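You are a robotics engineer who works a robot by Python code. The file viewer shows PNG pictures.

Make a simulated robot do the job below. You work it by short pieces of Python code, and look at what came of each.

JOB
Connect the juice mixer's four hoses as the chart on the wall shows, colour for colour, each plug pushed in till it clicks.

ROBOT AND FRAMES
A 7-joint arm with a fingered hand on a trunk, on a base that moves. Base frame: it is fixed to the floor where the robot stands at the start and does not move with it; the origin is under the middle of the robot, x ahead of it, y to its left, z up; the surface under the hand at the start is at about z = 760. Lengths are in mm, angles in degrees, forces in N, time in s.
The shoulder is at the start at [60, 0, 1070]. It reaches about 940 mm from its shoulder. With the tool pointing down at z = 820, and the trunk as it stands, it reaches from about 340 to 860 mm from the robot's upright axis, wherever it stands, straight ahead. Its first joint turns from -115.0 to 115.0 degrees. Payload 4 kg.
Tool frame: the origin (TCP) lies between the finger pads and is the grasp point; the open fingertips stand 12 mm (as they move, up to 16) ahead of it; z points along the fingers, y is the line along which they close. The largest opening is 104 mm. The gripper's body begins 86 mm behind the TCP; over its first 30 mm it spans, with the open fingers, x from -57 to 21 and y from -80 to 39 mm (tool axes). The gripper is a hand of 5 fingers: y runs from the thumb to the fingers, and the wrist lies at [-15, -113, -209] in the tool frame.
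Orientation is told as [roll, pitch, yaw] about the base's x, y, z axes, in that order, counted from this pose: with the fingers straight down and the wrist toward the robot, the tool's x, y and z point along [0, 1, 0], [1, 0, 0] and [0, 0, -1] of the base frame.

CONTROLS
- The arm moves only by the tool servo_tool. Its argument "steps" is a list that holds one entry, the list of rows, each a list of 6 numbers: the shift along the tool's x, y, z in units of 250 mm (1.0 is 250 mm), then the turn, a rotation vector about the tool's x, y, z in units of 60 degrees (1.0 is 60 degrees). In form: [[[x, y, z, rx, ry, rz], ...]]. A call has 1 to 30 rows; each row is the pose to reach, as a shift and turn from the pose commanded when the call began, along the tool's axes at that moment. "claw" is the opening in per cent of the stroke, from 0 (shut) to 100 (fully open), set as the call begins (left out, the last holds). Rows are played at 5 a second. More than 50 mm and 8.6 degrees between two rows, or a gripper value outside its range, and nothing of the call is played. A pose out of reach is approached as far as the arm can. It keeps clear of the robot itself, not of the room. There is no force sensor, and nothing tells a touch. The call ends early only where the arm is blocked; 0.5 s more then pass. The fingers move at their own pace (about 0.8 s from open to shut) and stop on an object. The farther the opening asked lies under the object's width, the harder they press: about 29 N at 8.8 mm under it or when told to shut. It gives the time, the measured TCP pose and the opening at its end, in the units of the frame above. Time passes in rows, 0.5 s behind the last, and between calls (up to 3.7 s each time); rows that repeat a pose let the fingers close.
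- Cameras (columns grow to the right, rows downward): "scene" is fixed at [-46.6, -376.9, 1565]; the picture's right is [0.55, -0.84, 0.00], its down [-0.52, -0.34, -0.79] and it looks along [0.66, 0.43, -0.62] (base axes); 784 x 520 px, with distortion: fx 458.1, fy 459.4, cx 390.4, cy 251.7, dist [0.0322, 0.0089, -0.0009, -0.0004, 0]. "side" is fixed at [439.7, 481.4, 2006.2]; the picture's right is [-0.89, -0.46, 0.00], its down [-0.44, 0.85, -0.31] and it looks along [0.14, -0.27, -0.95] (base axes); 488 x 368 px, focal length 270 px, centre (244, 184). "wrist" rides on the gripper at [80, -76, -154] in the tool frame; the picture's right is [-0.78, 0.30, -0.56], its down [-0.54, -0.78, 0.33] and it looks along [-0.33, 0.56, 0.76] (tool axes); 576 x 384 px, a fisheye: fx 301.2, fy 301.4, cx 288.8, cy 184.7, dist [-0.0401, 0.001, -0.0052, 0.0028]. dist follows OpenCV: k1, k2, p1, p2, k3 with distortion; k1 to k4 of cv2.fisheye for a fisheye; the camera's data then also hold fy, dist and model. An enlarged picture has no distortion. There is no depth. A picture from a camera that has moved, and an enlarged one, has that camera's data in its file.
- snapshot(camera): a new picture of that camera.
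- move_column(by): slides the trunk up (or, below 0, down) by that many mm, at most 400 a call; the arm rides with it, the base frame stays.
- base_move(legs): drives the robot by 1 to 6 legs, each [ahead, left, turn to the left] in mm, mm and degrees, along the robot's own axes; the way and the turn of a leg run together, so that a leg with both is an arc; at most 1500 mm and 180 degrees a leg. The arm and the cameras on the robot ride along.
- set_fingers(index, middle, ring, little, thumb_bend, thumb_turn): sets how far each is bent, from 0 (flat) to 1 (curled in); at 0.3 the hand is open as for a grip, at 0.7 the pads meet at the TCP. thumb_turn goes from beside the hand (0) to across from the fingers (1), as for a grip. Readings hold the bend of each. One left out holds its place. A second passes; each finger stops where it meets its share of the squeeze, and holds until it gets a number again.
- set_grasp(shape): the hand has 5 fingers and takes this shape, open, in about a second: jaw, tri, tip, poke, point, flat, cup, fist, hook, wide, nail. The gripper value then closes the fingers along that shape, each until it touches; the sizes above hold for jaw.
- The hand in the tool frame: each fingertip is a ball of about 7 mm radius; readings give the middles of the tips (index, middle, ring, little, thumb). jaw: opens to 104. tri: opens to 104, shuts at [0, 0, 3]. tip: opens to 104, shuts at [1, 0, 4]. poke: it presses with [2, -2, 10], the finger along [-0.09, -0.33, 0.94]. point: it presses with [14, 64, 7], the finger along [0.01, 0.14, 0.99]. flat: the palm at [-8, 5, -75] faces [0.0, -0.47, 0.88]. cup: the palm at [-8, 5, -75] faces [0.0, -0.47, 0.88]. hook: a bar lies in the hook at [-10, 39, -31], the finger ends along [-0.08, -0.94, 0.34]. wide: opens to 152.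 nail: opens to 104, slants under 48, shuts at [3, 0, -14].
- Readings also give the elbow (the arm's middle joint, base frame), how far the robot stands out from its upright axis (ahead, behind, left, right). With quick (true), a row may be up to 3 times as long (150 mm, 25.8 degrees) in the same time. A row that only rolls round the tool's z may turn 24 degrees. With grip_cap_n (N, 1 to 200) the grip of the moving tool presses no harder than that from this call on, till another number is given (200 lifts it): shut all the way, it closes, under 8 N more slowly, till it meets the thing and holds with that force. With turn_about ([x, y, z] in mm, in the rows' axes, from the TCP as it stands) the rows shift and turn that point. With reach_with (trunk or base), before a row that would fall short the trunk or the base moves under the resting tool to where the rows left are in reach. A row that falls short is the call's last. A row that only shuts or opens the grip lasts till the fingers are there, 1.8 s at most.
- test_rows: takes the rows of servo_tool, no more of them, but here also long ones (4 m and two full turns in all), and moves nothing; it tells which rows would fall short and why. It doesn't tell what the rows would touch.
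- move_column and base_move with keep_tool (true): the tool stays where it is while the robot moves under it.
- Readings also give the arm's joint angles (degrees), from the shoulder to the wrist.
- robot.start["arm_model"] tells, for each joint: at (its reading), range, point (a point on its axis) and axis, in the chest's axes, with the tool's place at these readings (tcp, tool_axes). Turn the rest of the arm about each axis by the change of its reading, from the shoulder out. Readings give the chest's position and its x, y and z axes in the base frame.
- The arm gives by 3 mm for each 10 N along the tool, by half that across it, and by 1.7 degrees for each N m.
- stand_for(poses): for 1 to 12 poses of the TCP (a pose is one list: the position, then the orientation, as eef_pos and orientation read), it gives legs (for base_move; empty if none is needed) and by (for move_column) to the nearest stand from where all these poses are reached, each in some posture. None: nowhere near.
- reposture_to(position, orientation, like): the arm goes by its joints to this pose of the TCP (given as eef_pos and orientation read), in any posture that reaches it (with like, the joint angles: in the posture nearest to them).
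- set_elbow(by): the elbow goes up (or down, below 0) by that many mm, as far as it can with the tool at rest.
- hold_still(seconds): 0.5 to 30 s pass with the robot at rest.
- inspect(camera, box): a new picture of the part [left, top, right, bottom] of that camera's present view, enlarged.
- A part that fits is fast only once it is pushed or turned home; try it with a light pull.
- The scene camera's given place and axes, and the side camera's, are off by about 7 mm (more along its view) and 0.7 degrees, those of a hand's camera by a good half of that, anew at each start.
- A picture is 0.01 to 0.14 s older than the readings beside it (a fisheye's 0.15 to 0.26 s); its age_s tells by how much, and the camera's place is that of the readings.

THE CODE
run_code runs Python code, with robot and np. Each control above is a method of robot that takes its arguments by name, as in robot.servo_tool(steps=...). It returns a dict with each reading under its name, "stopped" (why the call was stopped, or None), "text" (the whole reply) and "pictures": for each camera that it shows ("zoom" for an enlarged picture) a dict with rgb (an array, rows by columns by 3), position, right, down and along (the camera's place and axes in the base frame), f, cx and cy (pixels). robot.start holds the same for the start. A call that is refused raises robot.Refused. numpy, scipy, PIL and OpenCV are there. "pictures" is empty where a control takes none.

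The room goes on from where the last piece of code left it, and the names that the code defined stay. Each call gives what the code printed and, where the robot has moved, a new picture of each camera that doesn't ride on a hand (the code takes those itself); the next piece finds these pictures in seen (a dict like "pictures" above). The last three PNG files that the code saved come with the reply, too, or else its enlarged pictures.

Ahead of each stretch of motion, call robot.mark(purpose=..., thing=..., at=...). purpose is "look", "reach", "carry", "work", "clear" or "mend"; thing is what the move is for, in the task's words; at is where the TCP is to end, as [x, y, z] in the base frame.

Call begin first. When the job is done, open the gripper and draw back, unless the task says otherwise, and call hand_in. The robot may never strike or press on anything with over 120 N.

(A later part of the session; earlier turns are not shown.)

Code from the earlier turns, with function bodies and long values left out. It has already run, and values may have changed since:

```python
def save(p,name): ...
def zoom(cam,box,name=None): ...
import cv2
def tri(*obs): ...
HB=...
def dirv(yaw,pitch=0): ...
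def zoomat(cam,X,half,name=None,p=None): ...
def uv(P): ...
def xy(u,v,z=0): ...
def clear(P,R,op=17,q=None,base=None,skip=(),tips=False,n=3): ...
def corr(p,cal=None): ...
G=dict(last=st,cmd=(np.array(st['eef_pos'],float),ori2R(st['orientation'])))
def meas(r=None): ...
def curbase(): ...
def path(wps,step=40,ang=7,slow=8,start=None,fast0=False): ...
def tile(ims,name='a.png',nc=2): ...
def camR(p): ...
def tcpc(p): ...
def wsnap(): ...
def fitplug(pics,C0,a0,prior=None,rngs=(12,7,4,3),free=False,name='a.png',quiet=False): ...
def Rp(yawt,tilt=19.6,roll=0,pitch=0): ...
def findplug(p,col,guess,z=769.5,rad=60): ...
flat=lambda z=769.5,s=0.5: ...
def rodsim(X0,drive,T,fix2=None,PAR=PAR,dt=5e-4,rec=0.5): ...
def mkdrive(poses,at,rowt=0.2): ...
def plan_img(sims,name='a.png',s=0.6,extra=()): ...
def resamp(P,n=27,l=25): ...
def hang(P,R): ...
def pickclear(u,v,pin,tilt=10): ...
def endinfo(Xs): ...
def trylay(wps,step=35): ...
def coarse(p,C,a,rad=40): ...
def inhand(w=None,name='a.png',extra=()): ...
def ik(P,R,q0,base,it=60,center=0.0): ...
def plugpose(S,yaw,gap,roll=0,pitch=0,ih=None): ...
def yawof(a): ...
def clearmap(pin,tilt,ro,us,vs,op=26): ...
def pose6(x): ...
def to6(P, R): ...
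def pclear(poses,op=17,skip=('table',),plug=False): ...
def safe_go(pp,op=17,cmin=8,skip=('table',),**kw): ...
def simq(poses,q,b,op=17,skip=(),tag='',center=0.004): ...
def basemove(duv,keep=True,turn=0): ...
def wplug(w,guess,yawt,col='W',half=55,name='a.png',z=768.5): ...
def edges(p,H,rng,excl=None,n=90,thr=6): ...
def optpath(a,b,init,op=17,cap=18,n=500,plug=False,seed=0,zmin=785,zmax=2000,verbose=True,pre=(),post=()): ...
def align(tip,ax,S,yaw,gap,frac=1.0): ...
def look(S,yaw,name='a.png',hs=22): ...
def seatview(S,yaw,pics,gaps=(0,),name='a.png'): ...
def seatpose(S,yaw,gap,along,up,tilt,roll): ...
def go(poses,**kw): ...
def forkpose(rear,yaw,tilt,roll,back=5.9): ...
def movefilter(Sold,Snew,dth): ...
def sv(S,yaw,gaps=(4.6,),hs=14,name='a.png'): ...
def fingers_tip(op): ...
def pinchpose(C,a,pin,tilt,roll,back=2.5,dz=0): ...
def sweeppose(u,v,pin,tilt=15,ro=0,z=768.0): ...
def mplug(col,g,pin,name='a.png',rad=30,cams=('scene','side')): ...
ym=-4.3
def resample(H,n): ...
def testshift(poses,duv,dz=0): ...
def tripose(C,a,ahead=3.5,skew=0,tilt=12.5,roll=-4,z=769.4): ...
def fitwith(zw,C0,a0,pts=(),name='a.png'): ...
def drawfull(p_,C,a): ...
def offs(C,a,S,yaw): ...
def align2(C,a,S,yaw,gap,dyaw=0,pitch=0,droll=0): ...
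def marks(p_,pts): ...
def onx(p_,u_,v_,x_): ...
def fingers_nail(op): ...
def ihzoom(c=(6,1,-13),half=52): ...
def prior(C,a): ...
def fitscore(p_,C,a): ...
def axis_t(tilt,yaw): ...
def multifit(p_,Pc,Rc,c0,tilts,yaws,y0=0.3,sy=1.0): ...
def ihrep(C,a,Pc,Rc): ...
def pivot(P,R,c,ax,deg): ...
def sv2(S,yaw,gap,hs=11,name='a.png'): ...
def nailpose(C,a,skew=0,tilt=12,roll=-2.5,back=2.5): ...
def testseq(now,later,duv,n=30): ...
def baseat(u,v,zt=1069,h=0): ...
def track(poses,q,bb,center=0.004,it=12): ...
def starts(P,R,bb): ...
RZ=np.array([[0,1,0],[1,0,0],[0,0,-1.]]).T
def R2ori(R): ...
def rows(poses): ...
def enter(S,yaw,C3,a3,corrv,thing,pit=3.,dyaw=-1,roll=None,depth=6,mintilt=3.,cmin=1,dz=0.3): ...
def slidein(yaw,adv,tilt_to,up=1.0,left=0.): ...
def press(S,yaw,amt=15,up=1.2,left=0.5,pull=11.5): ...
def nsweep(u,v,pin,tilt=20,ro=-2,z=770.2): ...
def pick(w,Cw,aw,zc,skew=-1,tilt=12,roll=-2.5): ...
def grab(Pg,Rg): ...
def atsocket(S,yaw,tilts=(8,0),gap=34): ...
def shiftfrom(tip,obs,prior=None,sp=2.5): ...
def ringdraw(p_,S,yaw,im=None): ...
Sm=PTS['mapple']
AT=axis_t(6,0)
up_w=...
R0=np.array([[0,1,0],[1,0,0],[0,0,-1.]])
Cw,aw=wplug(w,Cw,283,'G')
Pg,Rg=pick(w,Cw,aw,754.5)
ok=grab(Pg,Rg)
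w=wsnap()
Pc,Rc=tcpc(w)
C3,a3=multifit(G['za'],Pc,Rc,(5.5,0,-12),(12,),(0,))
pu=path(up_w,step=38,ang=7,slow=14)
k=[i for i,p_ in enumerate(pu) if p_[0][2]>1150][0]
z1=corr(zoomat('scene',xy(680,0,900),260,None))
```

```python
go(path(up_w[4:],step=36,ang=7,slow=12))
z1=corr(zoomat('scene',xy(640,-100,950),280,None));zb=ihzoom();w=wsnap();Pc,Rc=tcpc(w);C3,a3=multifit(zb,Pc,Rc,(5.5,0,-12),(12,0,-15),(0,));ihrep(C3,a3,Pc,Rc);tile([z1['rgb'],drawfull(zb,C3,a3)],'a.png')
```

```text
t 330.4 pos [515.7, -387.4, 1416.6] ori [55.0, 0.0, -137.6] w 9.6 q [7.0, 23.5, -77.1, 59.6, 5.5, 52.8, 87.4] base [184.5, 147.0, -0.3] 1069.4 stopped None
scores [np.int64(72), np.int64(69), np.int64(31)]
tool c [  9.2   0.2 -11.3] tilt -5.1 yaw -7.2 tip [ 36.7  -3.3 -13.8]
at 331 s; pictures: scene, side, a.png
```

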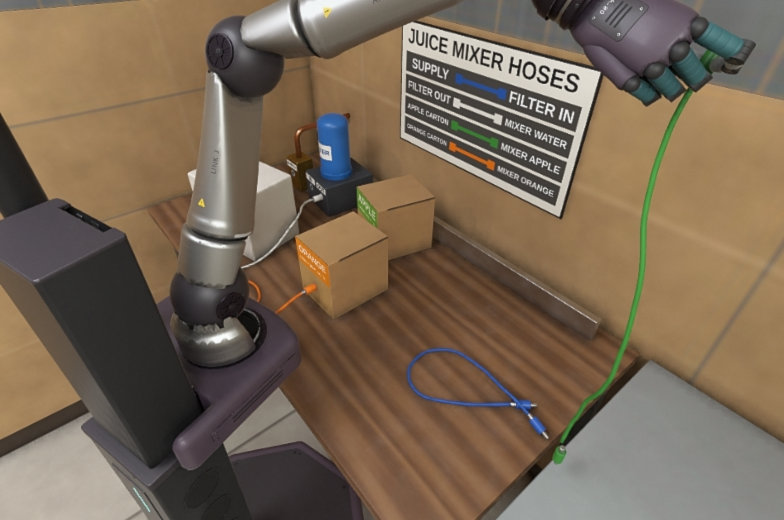

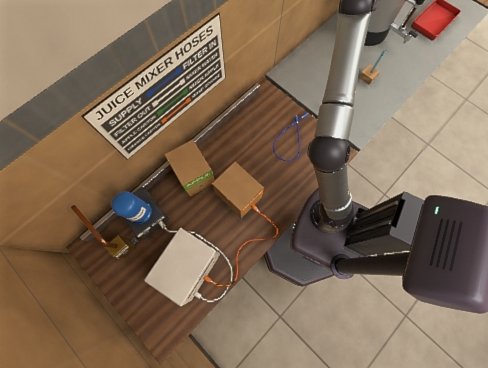

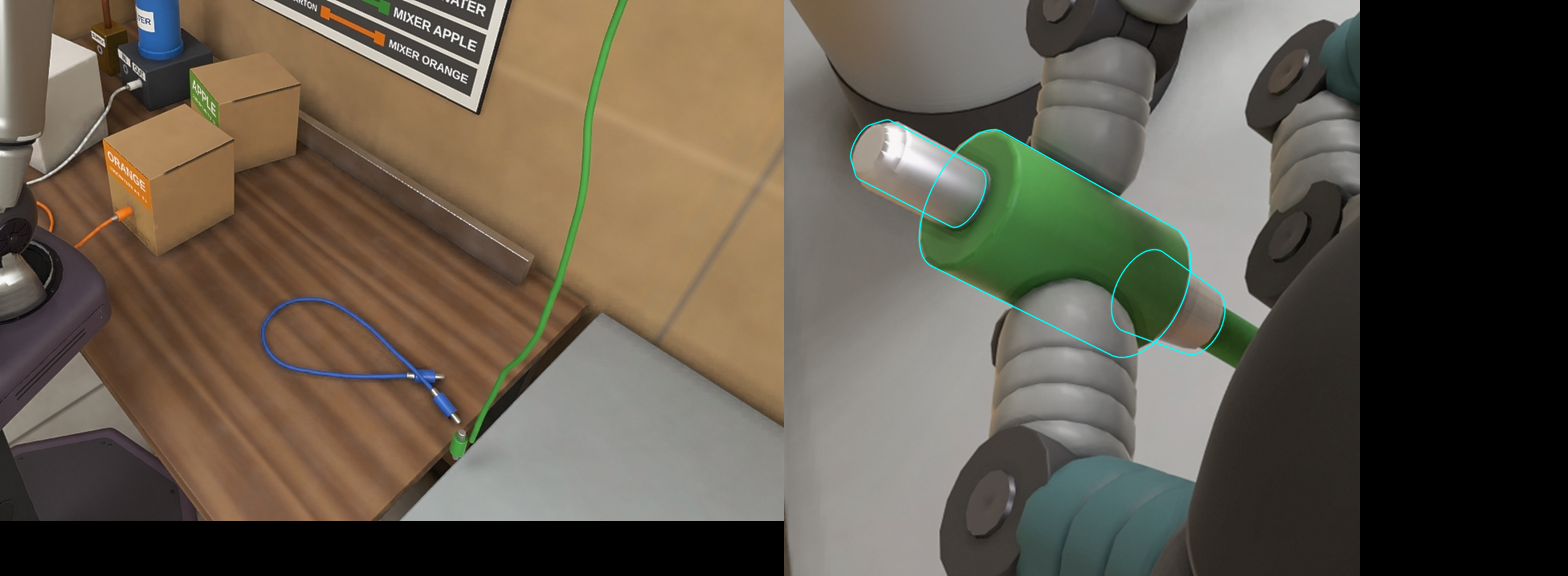

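```python
z1=corr(zoom('scene',[500,370,650,480])) if 0 else None
print(AT)
```

```text
[1.  0.  0.1]
at 331 s; pictures: none, as the robot has not moved
```

```python
z1=corr(zoom('scene',[495,375,645,475]));s_=corr(robot.snapshot(camera='scene')['pictures']['scene']);w=wsnap();z2=corr(zoom('side',[270,70,370,145]))
tile([z1['rgb'],w['rgb'],z2['rgb'],s_['rgb']],'a.png')
```

```text
at 335 s; pictures: a.png
```

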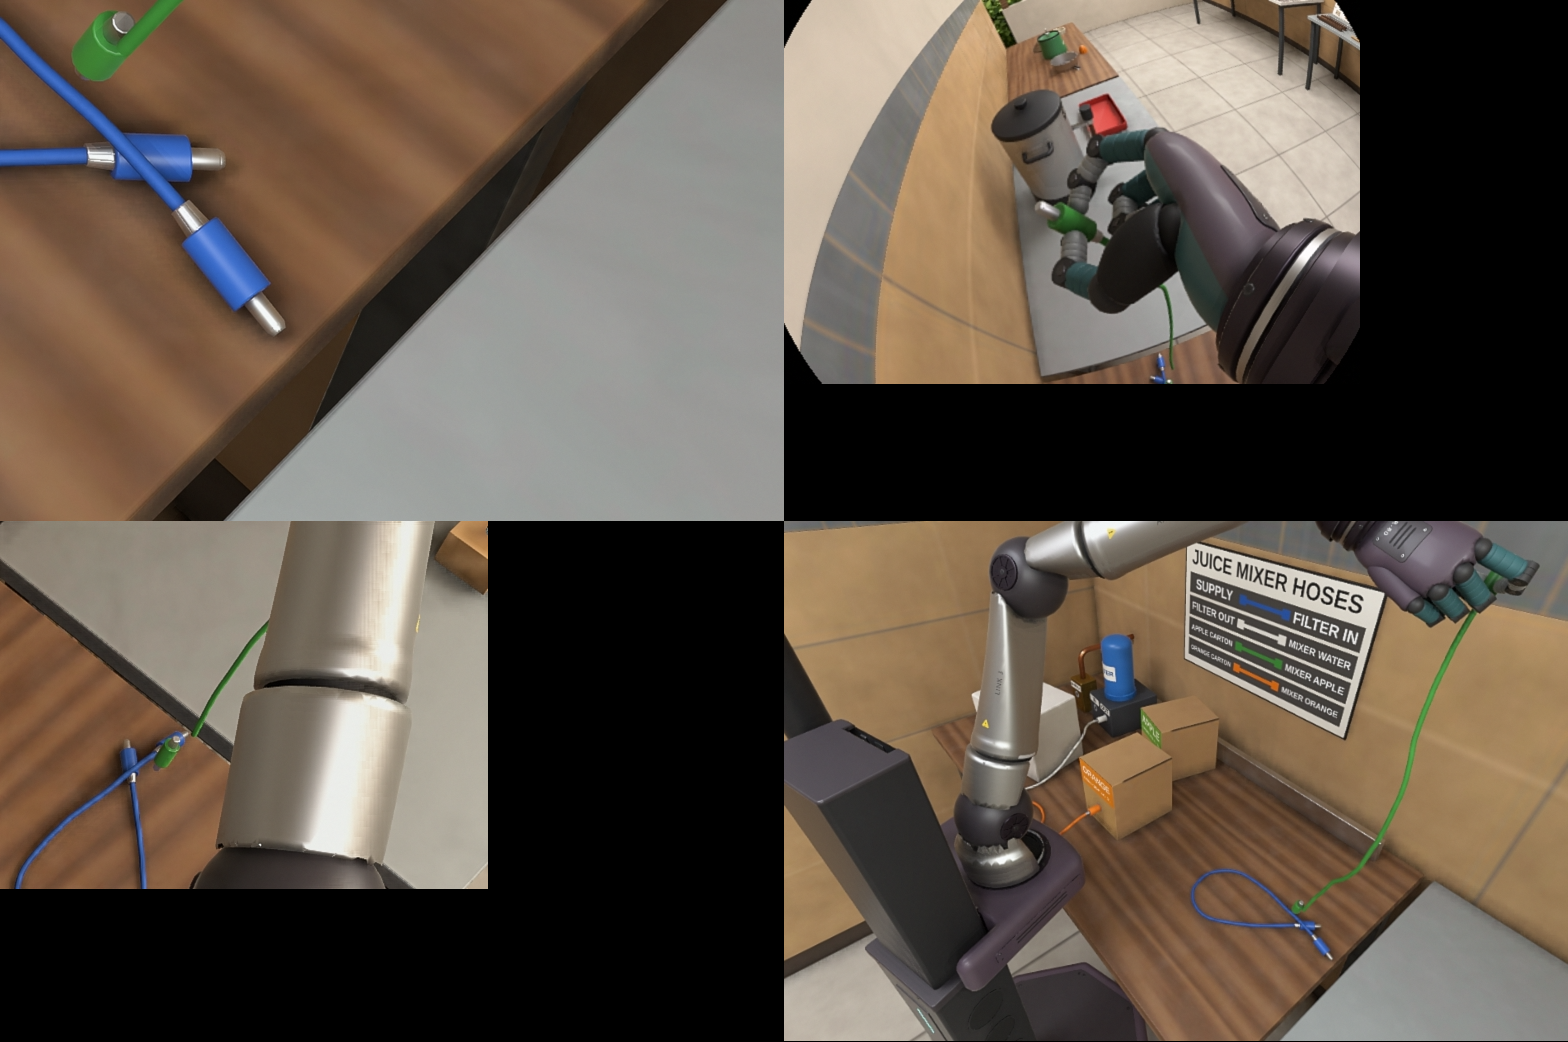

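```python
s_=corr(robot.snapshot(camera='scene')['pictures']['scene'])
def greenmask(im):
    h=cv2.cvtColor(im,cv2.COLOR_RGB2HSV);return (h[...,0]>40)&(h[...,0]<75)&(h[...,1]>110)&(h[...,2]>40)
m=greenmask(s_['rgb']);m[:300]=0;ys,xs=np.nonzero(m);i=ys.argmax();print(xs[i],ys[i])
cx,cy=xs[i]+15,ys[i]-25
z1=corr(zoom('scene',[float(cx-65),float(cy-43),float(cx+65),float(cy+43)]));z2=corr(zoom('side',[270,80,350,140]));z3=corr(zoom('wrist',[320,280,440,360+24-1]))
tile([z1['rgb'],cv2.resize(z2['rgb'],None,fx=1.4,fy=1.4),z3['rgb'],s_['rgb']],'a.png')
```

```text
538 430
at 339 s; pictures: a.png
```

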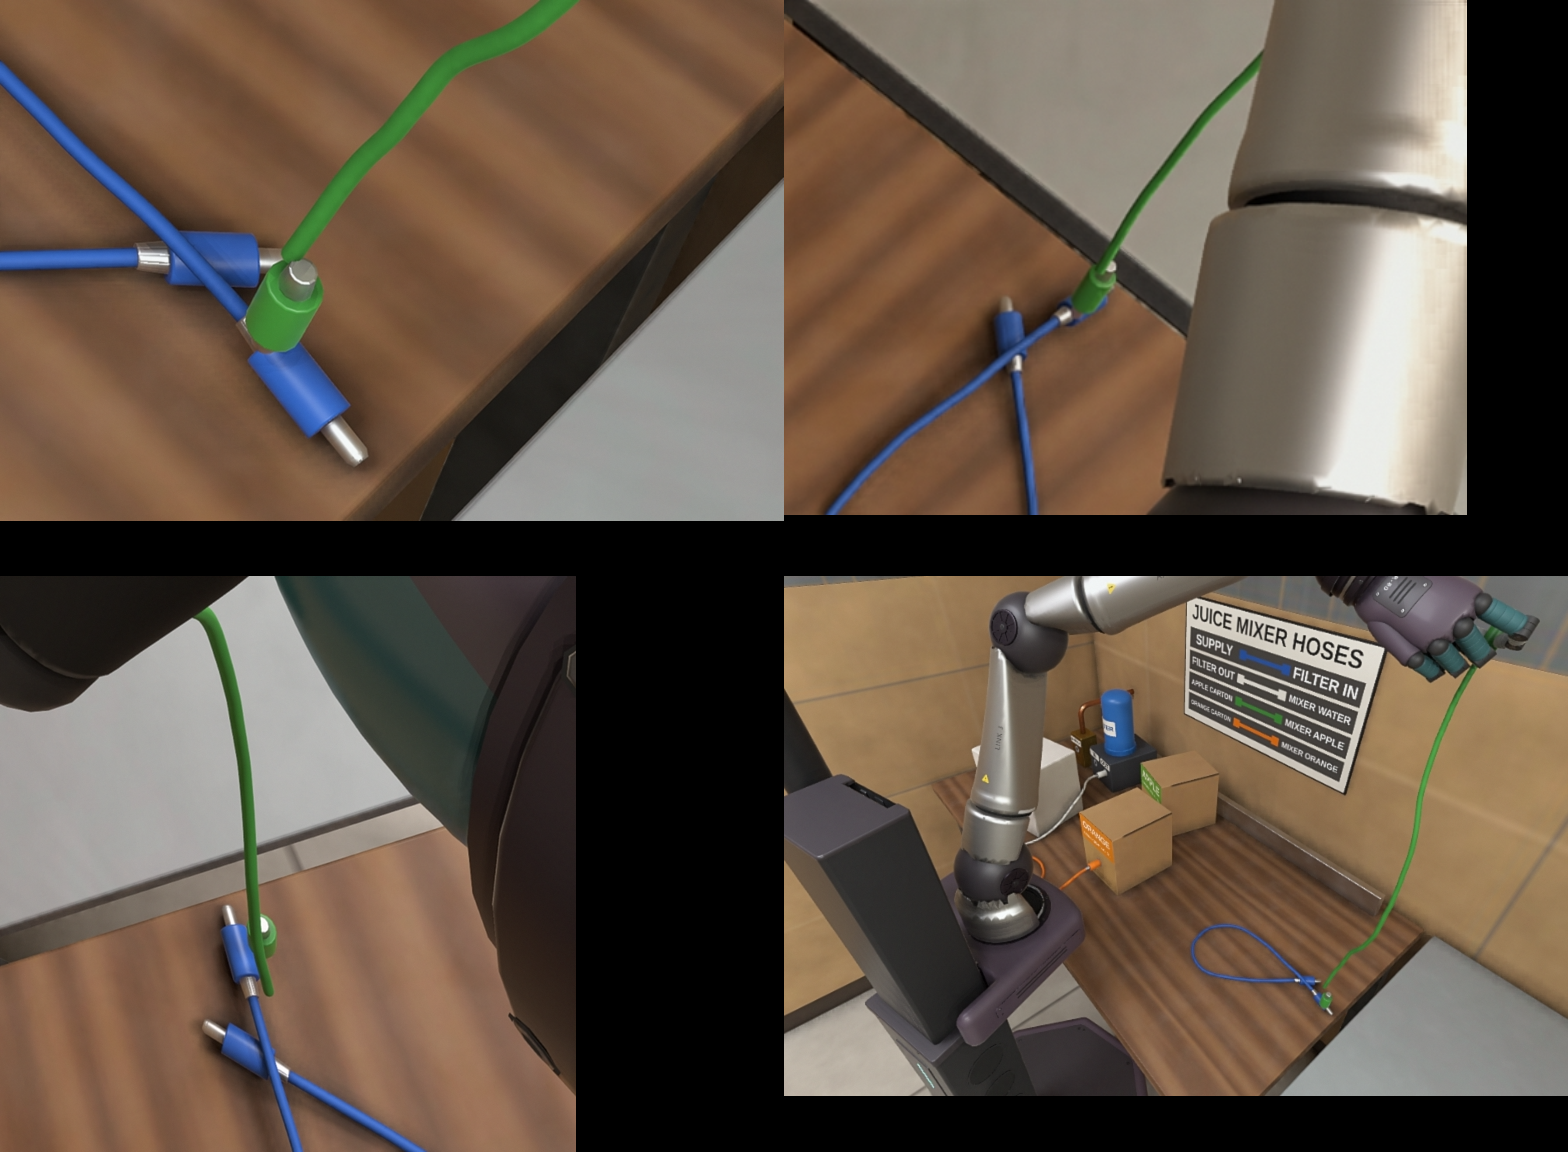

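```python
s_=corr(robot.snapshot(camera='scene')['pictures']['scene'])
m=greenmask(s_['rgb']);m[:300]=0;ys,xs=np.nonzero(m);i=ys.argmax();print(xs[i],ys[i])
cx,cy=xs[i]+5,ys[i]-15
z1=corr(zoom('scene',[float(cx-40),float(cy-27),float(cx+40),float(cy+27)]))
d_=corr(robot.snapshot(camera='side')['pictures']['side'])
z2=corr(zoom('side',[285,95,335,133]));z3=corr(zoom('wrist',[345,325,405,383]))
tile([z1['rgb'],cv2.resize(z2['rgb'],None,fx=1.5,fy=1.5),z3['rgb']],'a.png');print(z1['rgb'].shape,z2['rgb'].shape,z3['rgb'].shape,z1.get('age_s'),z2.get('age_s'),z3.get('age_s'))
```

```text
531 426
(521, 784, 3) (368, 488, 3) (576, 576, 3) 0.041 0.035 0.193
at 343 s; pictures: a.png
```

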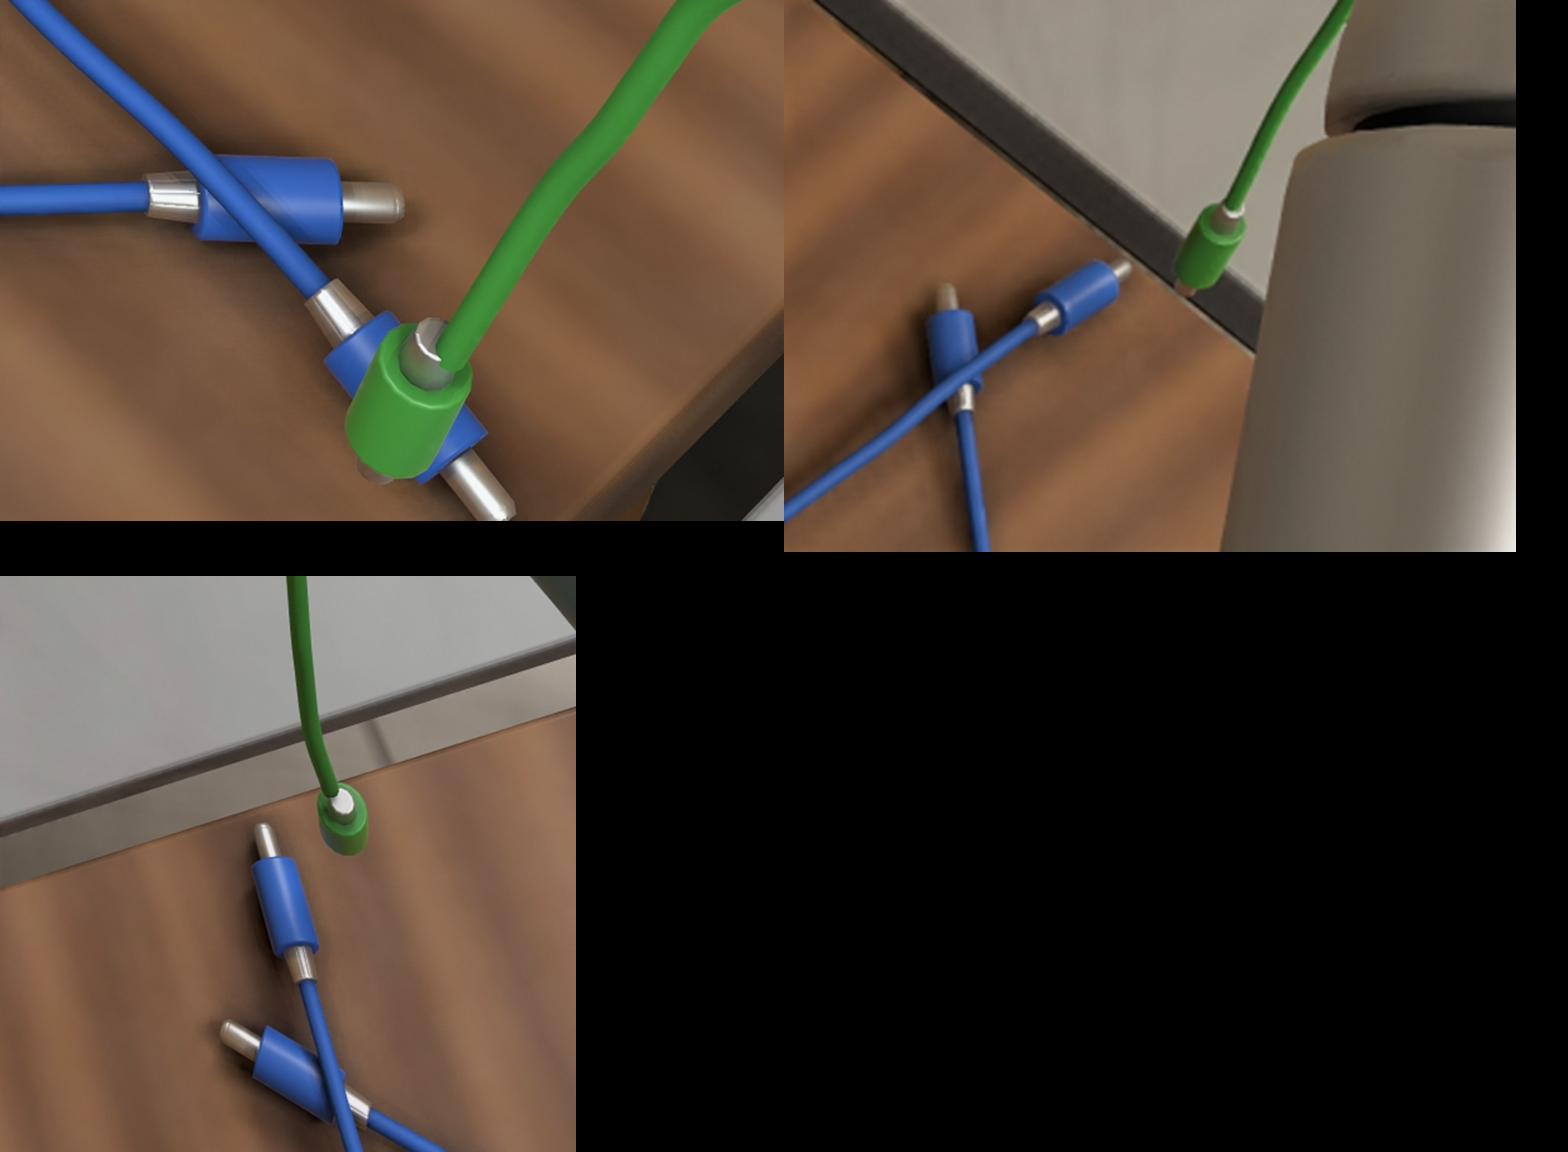

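```python
robot.mark(purpose='carry',thing='green hose plug',at=[float(x) for x in plugpose(Sm,ym,36,roll=12)[0]])
duv=np.array([-60,310])-uv(curbase());basemove(duv,keep=False);G['cmd']=meas();print(to6(*meas()))
zb=ihzoom();w=wsnap();Pc,Rc=tcpc(w);C3,a3=multifit(zb,Pc,Rc,(7,0,-12),(5,-8),(0,));ihrep(C3,a3,Pc,Rc)
s_=corr(robot.snapshot(camera='scene')['pictures']['scene']);tile([s_['rgb'],drawfull(zb,C3,a3)],'a.png')
```

```text
t 344.7 pos [365.5, -221.6, 1415.9] ori [55.0, -0.2, -137.5] w 9.6 q [6.9, 23.6, -77.2, 59.6, 5.5, 52.7, 87.5] base [33.9, 314.9, -0.3] 1068.1 stopped None
base uv [-62.4 310.5]
[ 415.2 -101.4 1415.9  -30.    55.    -0.2]
scores [np.int64(71), np.int64(36)]
tool c [  9.4   0.1 -11.4] tilt -2.5 yaw -4.5 tip [ 37.1  -2.1 -12.6]
at 347 s; pictures: scene, side, a.png
```

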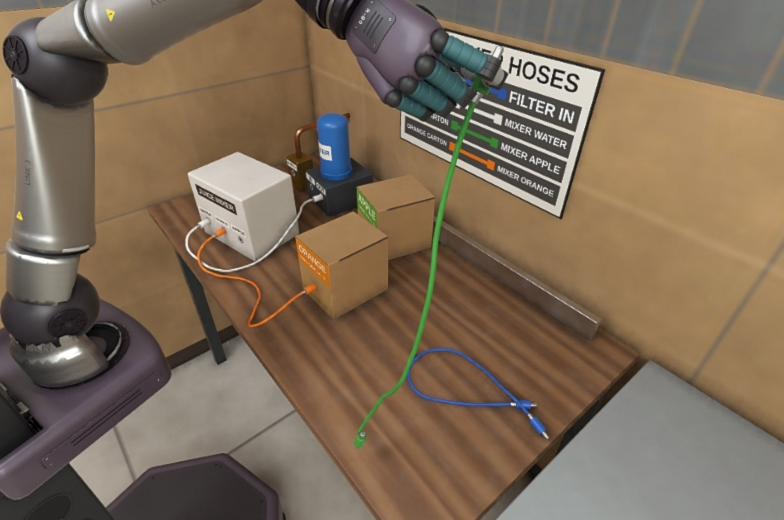

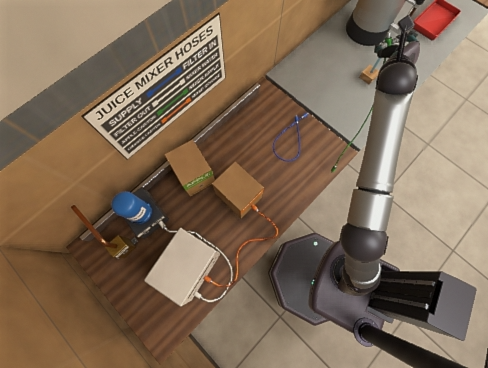

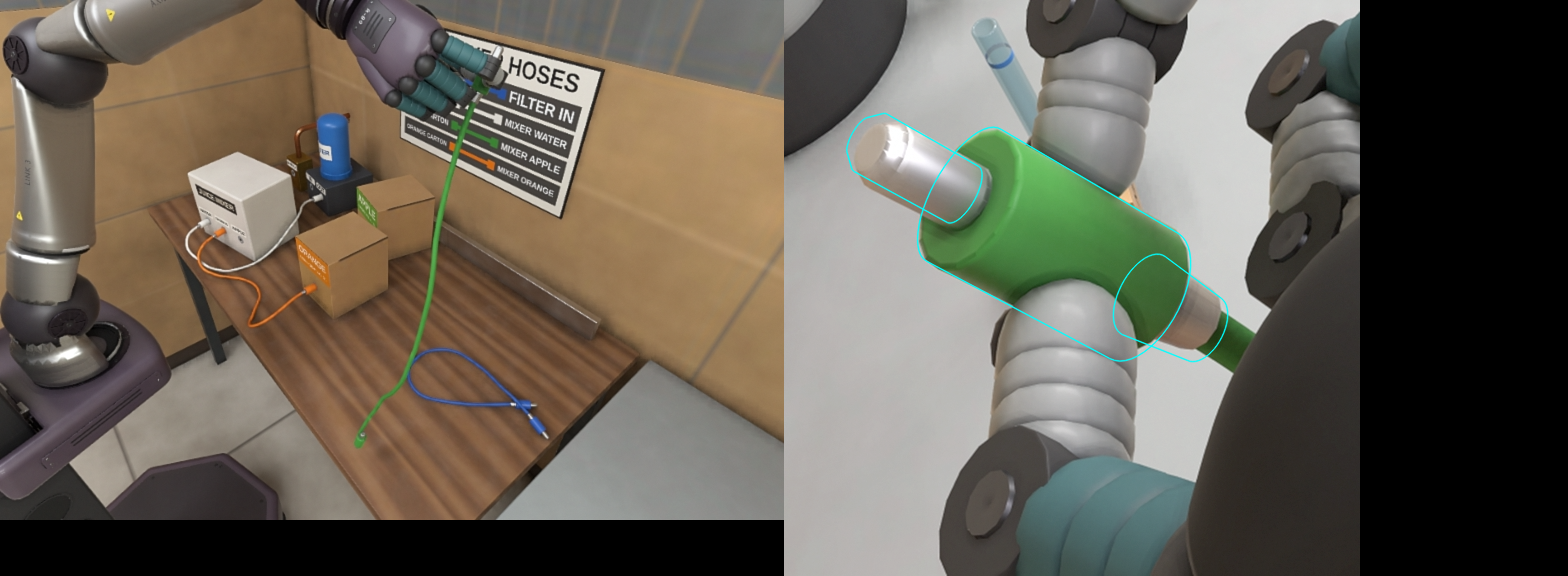

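```python
def freeend(col='G'):
    s_=corr(robot.snapshot(camera='scene')['pictures']['scene']);g=meas()[0].copy();g[2]-=600
    zs=corr(zoomat('scene',g,110,None));zd=corr(zoomat('side',g,50,None));out=[]
    for p_ in (zs,zd):
        h=cv2.cvtColor(p_['rgb'],cv2.COLOR_RGB2HSV)
        m=((h[...,0]>40)&(h[...,0]<75)&(h[...,1]>100)&(h[...,2]>30)) if col=='G' else ((h[...,0]>100)&(h[...,0]<125)&(h[...,1]>100)&(h[...,2]>30))
        dt=cv2.distanceTransform(m.astype(np.uint8),cv2.DIST_L2,5);dt=cv2.GaussianBlur(dt,(0,0),1.5);y_,x_=np.unravel_index(dt.argmax(),dt.shape);out.append((p_,x_,y_))
    X,e=tri(*out);return X,e,out
for i in range(4):
    X,e,out=freeend();print(G['last'].get('time'),uv(X).round(),X[2].round(),e)
    if i<3:robot.hold_still(seconds=0.5)
ims=[]
for p_,x_,y_ in out:
    im=p_['rgb'].copy();cv2.circle(im,(int(x_),int(y_)),3,(255,0,0),-1);ims.append(im)
tile(ims,'a.png')
```

```text
344.7 [428. -94.] 808.0 [6.0, 6.0]
344.7 [371. -40.] 820.0 [17.6, 17.6]
344.7 [367. -64.] 801.0 [14.0, 14.0]
344.7 [412. -68.] 813.0 [6.8, 6.8]
at 354 s; pictures: scene, side, a.png
```

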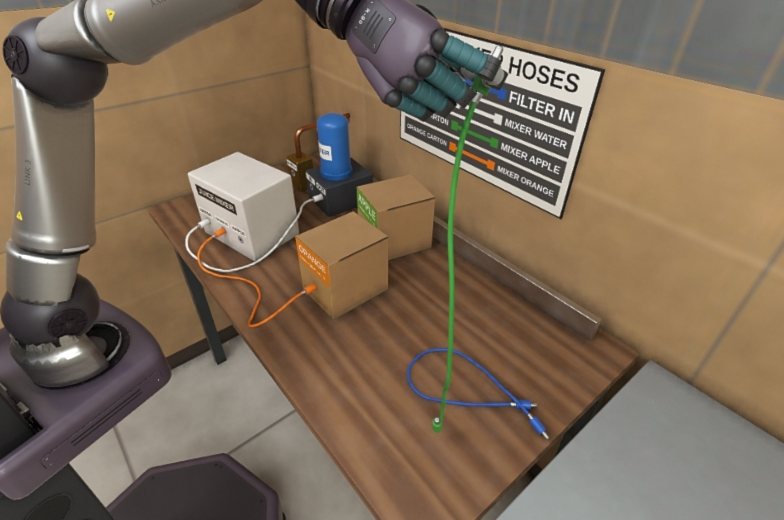

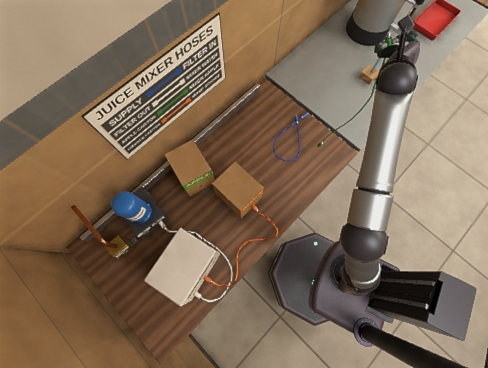

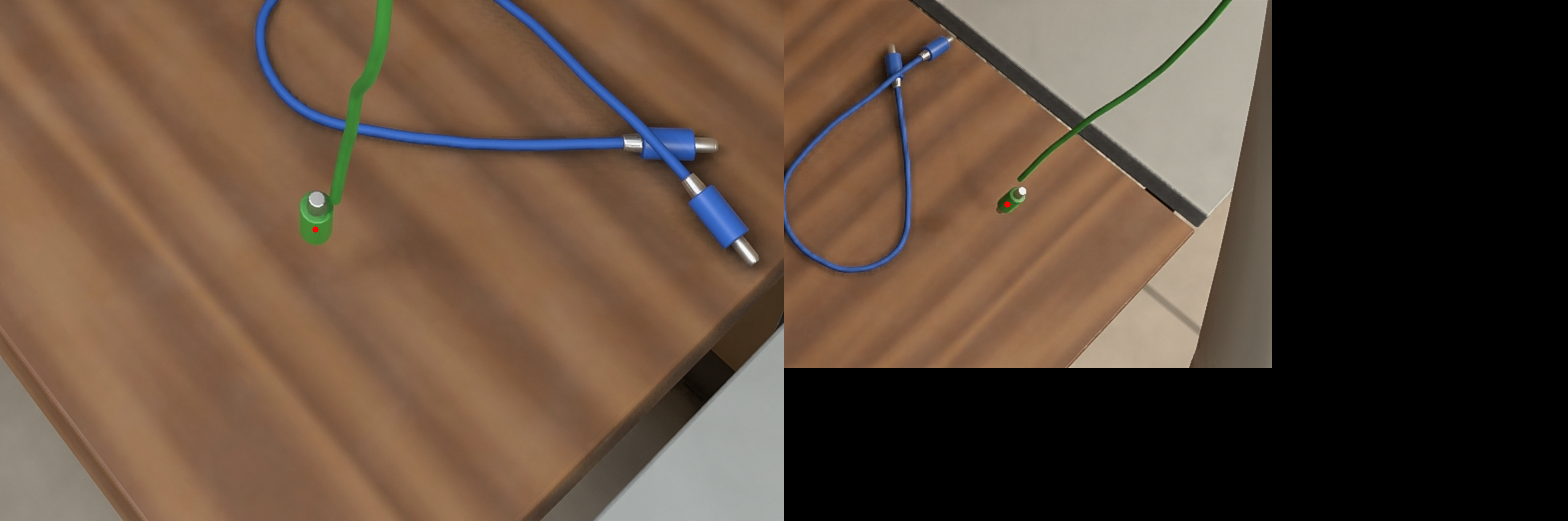

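```python
pp=path([pose6([425,-80,1368,-30,55,0]),pose6([422,40,1270,-30,52,0])],step=30,ang=6,slow=14)
go(pp)
z1=corr(zoomat('scene',xy(400,-20,800),120,None));z2=corr(zoomat('side',xy(400,-20,800),50,None));tile([z1['rgb'],z2['rgb']],'a.png')
```

```text
t 360.7 pos [416.1, -89.7, 1270.5] ori [52.0, 0.2, -137.5] w 9.6 q [-39.3, 32.7, -105.2, 94.5, -2.2, 41.7, 104.6] base [33.7, 315.1, -0.3] 1067.9 stopped None
at 361 s; pictures: scene, side, a.png
```

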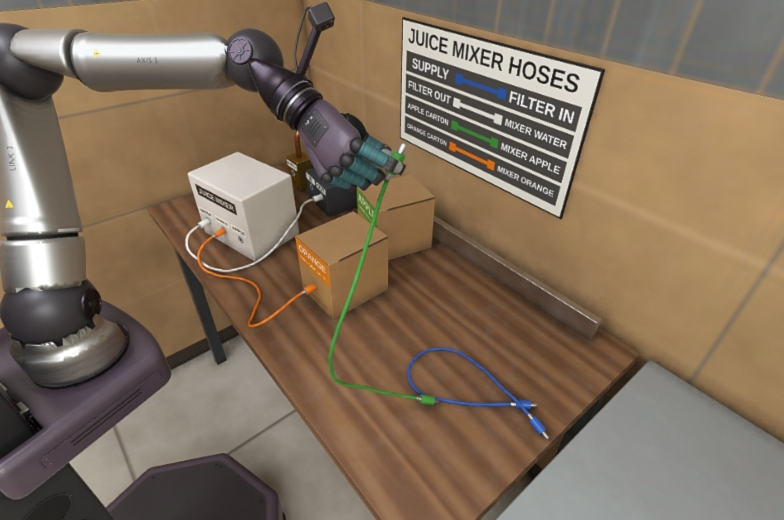

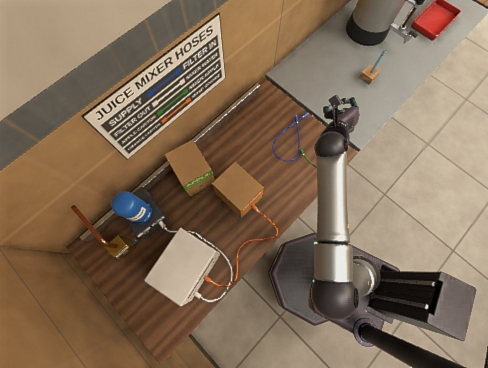

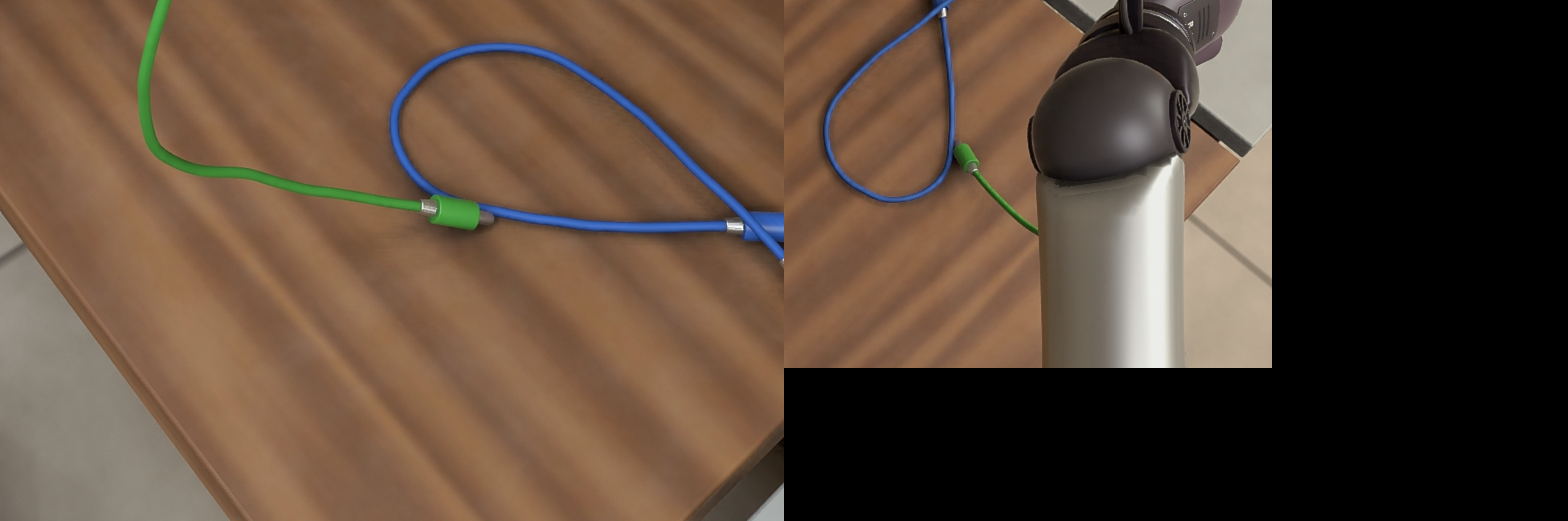

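```python
w_=[pose6(x) for x in ([410,220,1130,-28,47,0],[395,400,1000,-20,38,3],[366,545,895,-3,24,7],[330,622,832,11,12,11])]
pp=path(w_,step=36,ang=6,slow=10)
simq(pp,np.array(G['last']['joint angles']),curbase(),op=12,skip=('table',));print(pclear(pp,12,plug=True).round())
go(pp)
zb=ihzoom();w=wsnap();Pc,Rc=tcpc(w);C3,a3=multifit(zb,Pc,Rc,(8,0,-12),(5,-5,-15),(0,-5));ihrep(C3,a3,Pc,Rc)
z1=corr(zoomat('scene',Pc,25,None));tile([drawfull(z1,C3,a3),drawfull(zb,C3,a3)],'a.png')
```

```text
23 rows; end q [-78.  61. -59. 101.  29.  52. 114.] err 0 margin 31 jump 4 ('mixer', 41, 18)
[356. 330. 298. 266. 236. 208. 182. 161. 145. 131. 113.  96.  80.  64.
  52.  54.  60.  46.  41.  30.  27.  31.  34.]
t 366.5 pos [504.4, 495.1, 832.6] ori [12.3, 11.0, -96.6] w 9.6 q [-76.7, 59.9, -58.2, 101.1, 26.9, 51.3, 115.3] base [33.7, 315.1, -0.3] 1066.7 stopped None
scores [np.int64(82), np.int64(73), np.int64(70), np.int64(40), np.int64(35), np.int64(32)]
tool c [  9.3   0.3 -10.8] tilt -7.3 yaw -8.1 tip [ 36.5  -3.6 -14.3]
at 367 s; pictures: scene, side, a.png
```

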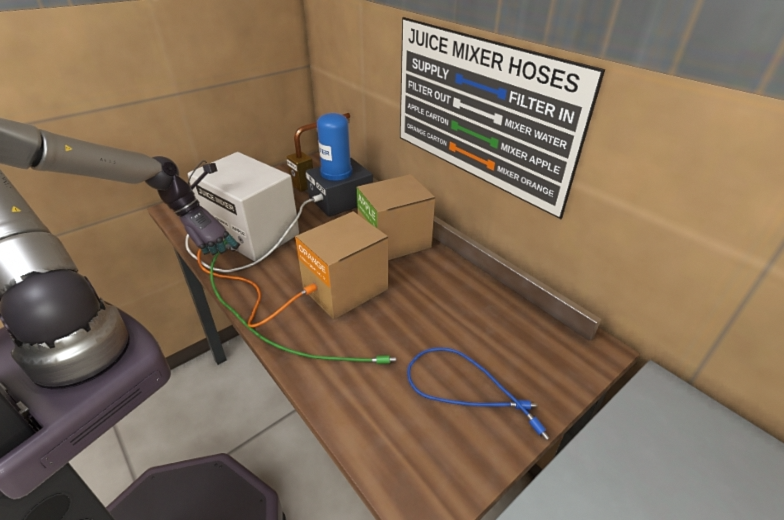

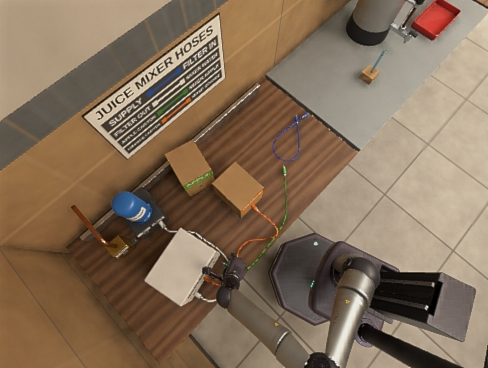

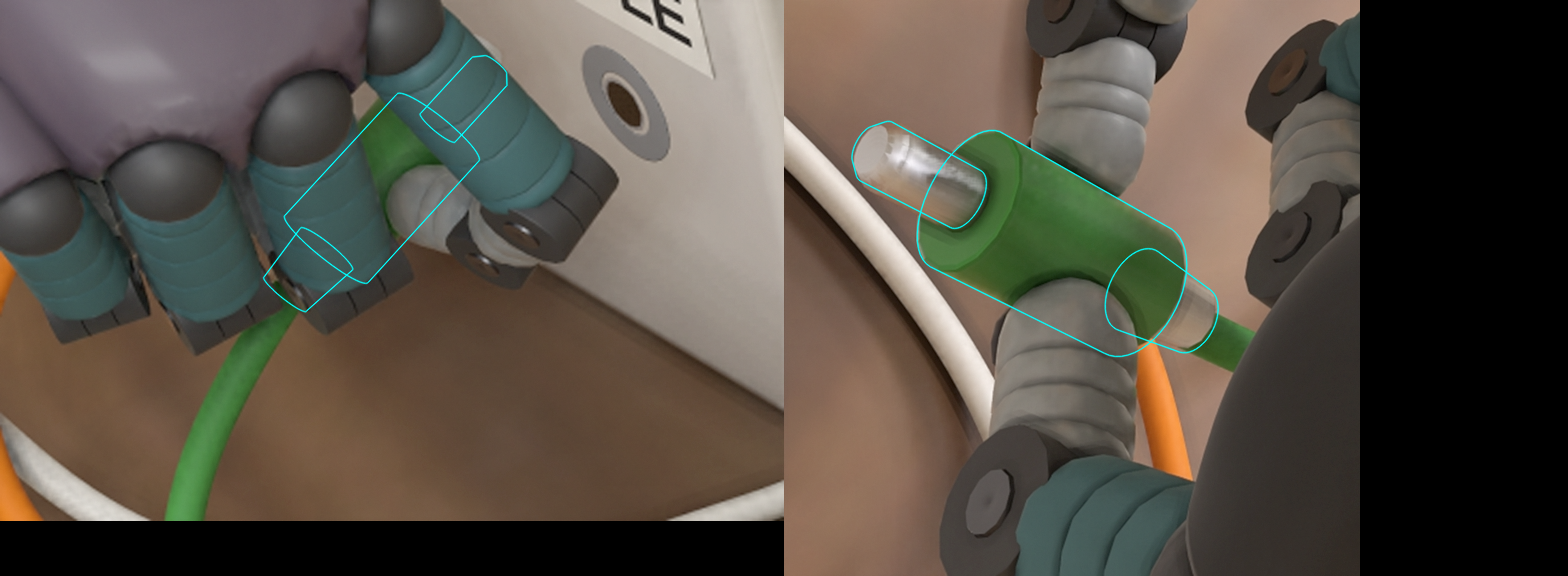

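```python
G['ih']=(Rc.T@(C3-Pc),Rc.T@a3)
A=dirv(ym);Lf=dirv(ym+90)
for ro in (-10,0,6,12,18,24):
    for pit in (3,6,9):
        P_,R_=plugpose(Sm,ym,-6,roll=ro,pitch=pit);print(ro,pit,to6(P_,R_).round(1),clear(P_,R_,12,tips=True,n=1))
print(HB)
```

```text
-10 3 [361.1 645.2 809.1   5.   -2.9  -9.5] [('mixer', -30)]
-10 6 [361.8 645.  807.2   5.    0.   -9.1] [('mixer', -27)]
-10 9 [362.6 644.8 805.3   5.1   3.   -8.6] [('mixer', -24)]
0 3 [360.7 647.1 809.3   5.1  -4.4   0.4] [('mixer', -16)]
0 6 [361.3 647.3 807.3   5.1  -1.4   0.8] [('mixer', -13)]
0 9 [362.  647.5 805.4   5.2   1.6   1.3] [('mixer', -10)]
6 3 [360.4 648.3 809.5   5.   -5.2   6.4] [('mixer', -12)]
6 6 [361.  648.6 807.6   5.1  -2.2   6.8] [('mixer', -6)]
6 9 [361.7 649.  805.7   5.1   0.7   7.2] [('mixer', -3)]
12 3 [360.1 649.4 809.9   4.9  -6.1  12.3] [('mixer', -10)]
12 6 [360.7 650.  808.    4.9  -3.1  12.7] [('mixer', -4)]
12 9 [361.3 650.5 806.1   5.   -0.1  13.1] [('mixer', 2)]
18 3 [359.9 650.5 810.4   4.7  -7.   18.2] [('mixer', -9)]
18 6 [360.4 651.2 808.5   4.7  -4.   18.7] [('mixer', -3)]
18 9 [361.  652.  806.7   4.7  -1.   19.1] [('mixer', 3)]
24 3 [359.6 651.5 811.    4.3  -8.   24.2] [('mixer', -8)]
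24 6 [360.1 652.5 809.2   4.3  -5.   24.6] [('mixer', -2)]
24 9 [360.6 653.4 807.4   4.3  -2.   25. ] [('mixer', 4)]
[[ -15.  -113.  -209.    41. ]
 [ -15.  -101.8 -194.    40.2]
 [ -15.   -90.5 -179.    39.5]
 [ -15.   -79.2 -164.    38.8]
 [ -15.   -68.  -149.    38. ]
 [  84.   -83.  -163.    21. ]
 [  84.   -83.  -163.     8. ]
 [  65.5  -82.2 -163.5    8. ]
 [  47.   -81.5 -164.     8. ]
 [  28.5  -80.8 -164.5    8. ]
 [  10.   -80.  -165.     8. ]
 [   2.   -45.  -120.    19. ]
 [   3.5  -28.8 -111.2   18. ]
 [   5.   -12.5 -102.5   17. ]
 [   6.5    3.8  -93.8   16. ]
 [   8.    20.   -85.    15. ]
 [ -36.   -45.  -120.    20. ]
 [ -37.5  -30.  -112.5   19. ]
 [ -39.   -15.  -105.    18. ]
 [ -40.5    0.   -97.5   17. ]
 [ -42.    15.   -90.    16. ]
 [ -17.   -45.  -122.    22. ]
 [ -17.   -28.2 -113.5   20.5]
 [ -17.   -11.5 -105.    19. ]
 [ -17.     5.2  -96.5   17.5]
 [ -17.    22.   -88.    16. ]
 [   3.   -42.  -105.    17. ]
 [   2.8  -44.5  -92.5   16. ]
 [   2.5  -47.   -80.    15. ]
 [   2.2  -49.5  -67.5   14. ]
 [   2.   -52.   -55.    13. ]]
at 367 s; pictures: none, as the robot has not moved
```

```python
Pe,Re=plugpose(Sm,ym,17,roll=15,pitch=9);print(to6(Pe,Re),clear(Pe,Re,12,tips=True))
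robot.mark(purpose='carry',thing='green hose plug',at=[float(x) for x in Pe])
pp=path([(Pe,Re)],step=16,ang=5,slow=8);print(pclear(pp,12,plug=True).round());go(pp)
def atsocket2(S,yaw,gap=17,tilts=None):
    z_b=ihzoom();w=wsnap();Pc,Rc=tcpc(w);A=dirv(yaw);z_e=corr(zoomat('scene',S-A*(gap*0.5+8),13,None));z_d=corr(zoomat('side',S-A*(gap*0.5+8),9,None))
    c,at=G['ih'];t=np.degrees(np.arctan2(at[2],at[0]));y=np.degrees(np.arcsin(at[1]))
    C3,a3=multifit(z_b,Pc,Rc,c,tilts or (t,t-6,t+6),(y,y*0.3));ihrep(C3,a3,Pc,Rc);offs(C3,a3,S,yaw);print('cam-meas',Pc-meas()[0],'meas-cmd',meas()[0]-G['cmd'][0])
    z_s=corr(zoomat('wrist',S-A*12,55,None,w));ims=[]
    for p_ in (z_b,z_e,z_s,z_d):
        im=drawfull(p_,C3,a3)
        if p_ is not z_b:im=ringdraw(p_,S,yaw,im)
        ims.append(im)
    ims[3]=cv2.resize(ims[3],None,fx=1.5,fy=1.5);tile(ims,'a.png');G['ps']=(z_b,z_e,z_s,z_d);return C3,a3
C3,a3=atsocket2(Sm,ym)
```

```text
[338.7 646.  806.4   4.9  -0.6  16.1] [('mixer', 3), ('table', 47), ('orange', 181)]
[32. 24. 12.  3.]
t 367.8 pos [520.7, 515.5, 807.9] ori [-0.3, 16.1, -102.6] w 9.6 q [-63.9, 61.1, -50.5, 90.0, 30.9, 61.5, 110.2] base [33.7, 315.1, -0.3] 1066.8 stopped None
scores [0, 0, 0, 0, 0, 0]
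tool c [  7.    0.3 -13. ] tilt -7.3 yaw -8.1 tip [ 34.3  -3.6 -16.5]
tip off (along,left,up) [-15.4, 0.2, 2.6] yaw err -2.3 pitch 8.9
cam-meas [ 0.6 -1.1 -1.2] meas-cmd [3.4 1.2 1.5]
at 368 s; pictures: scene, side, a.png
```

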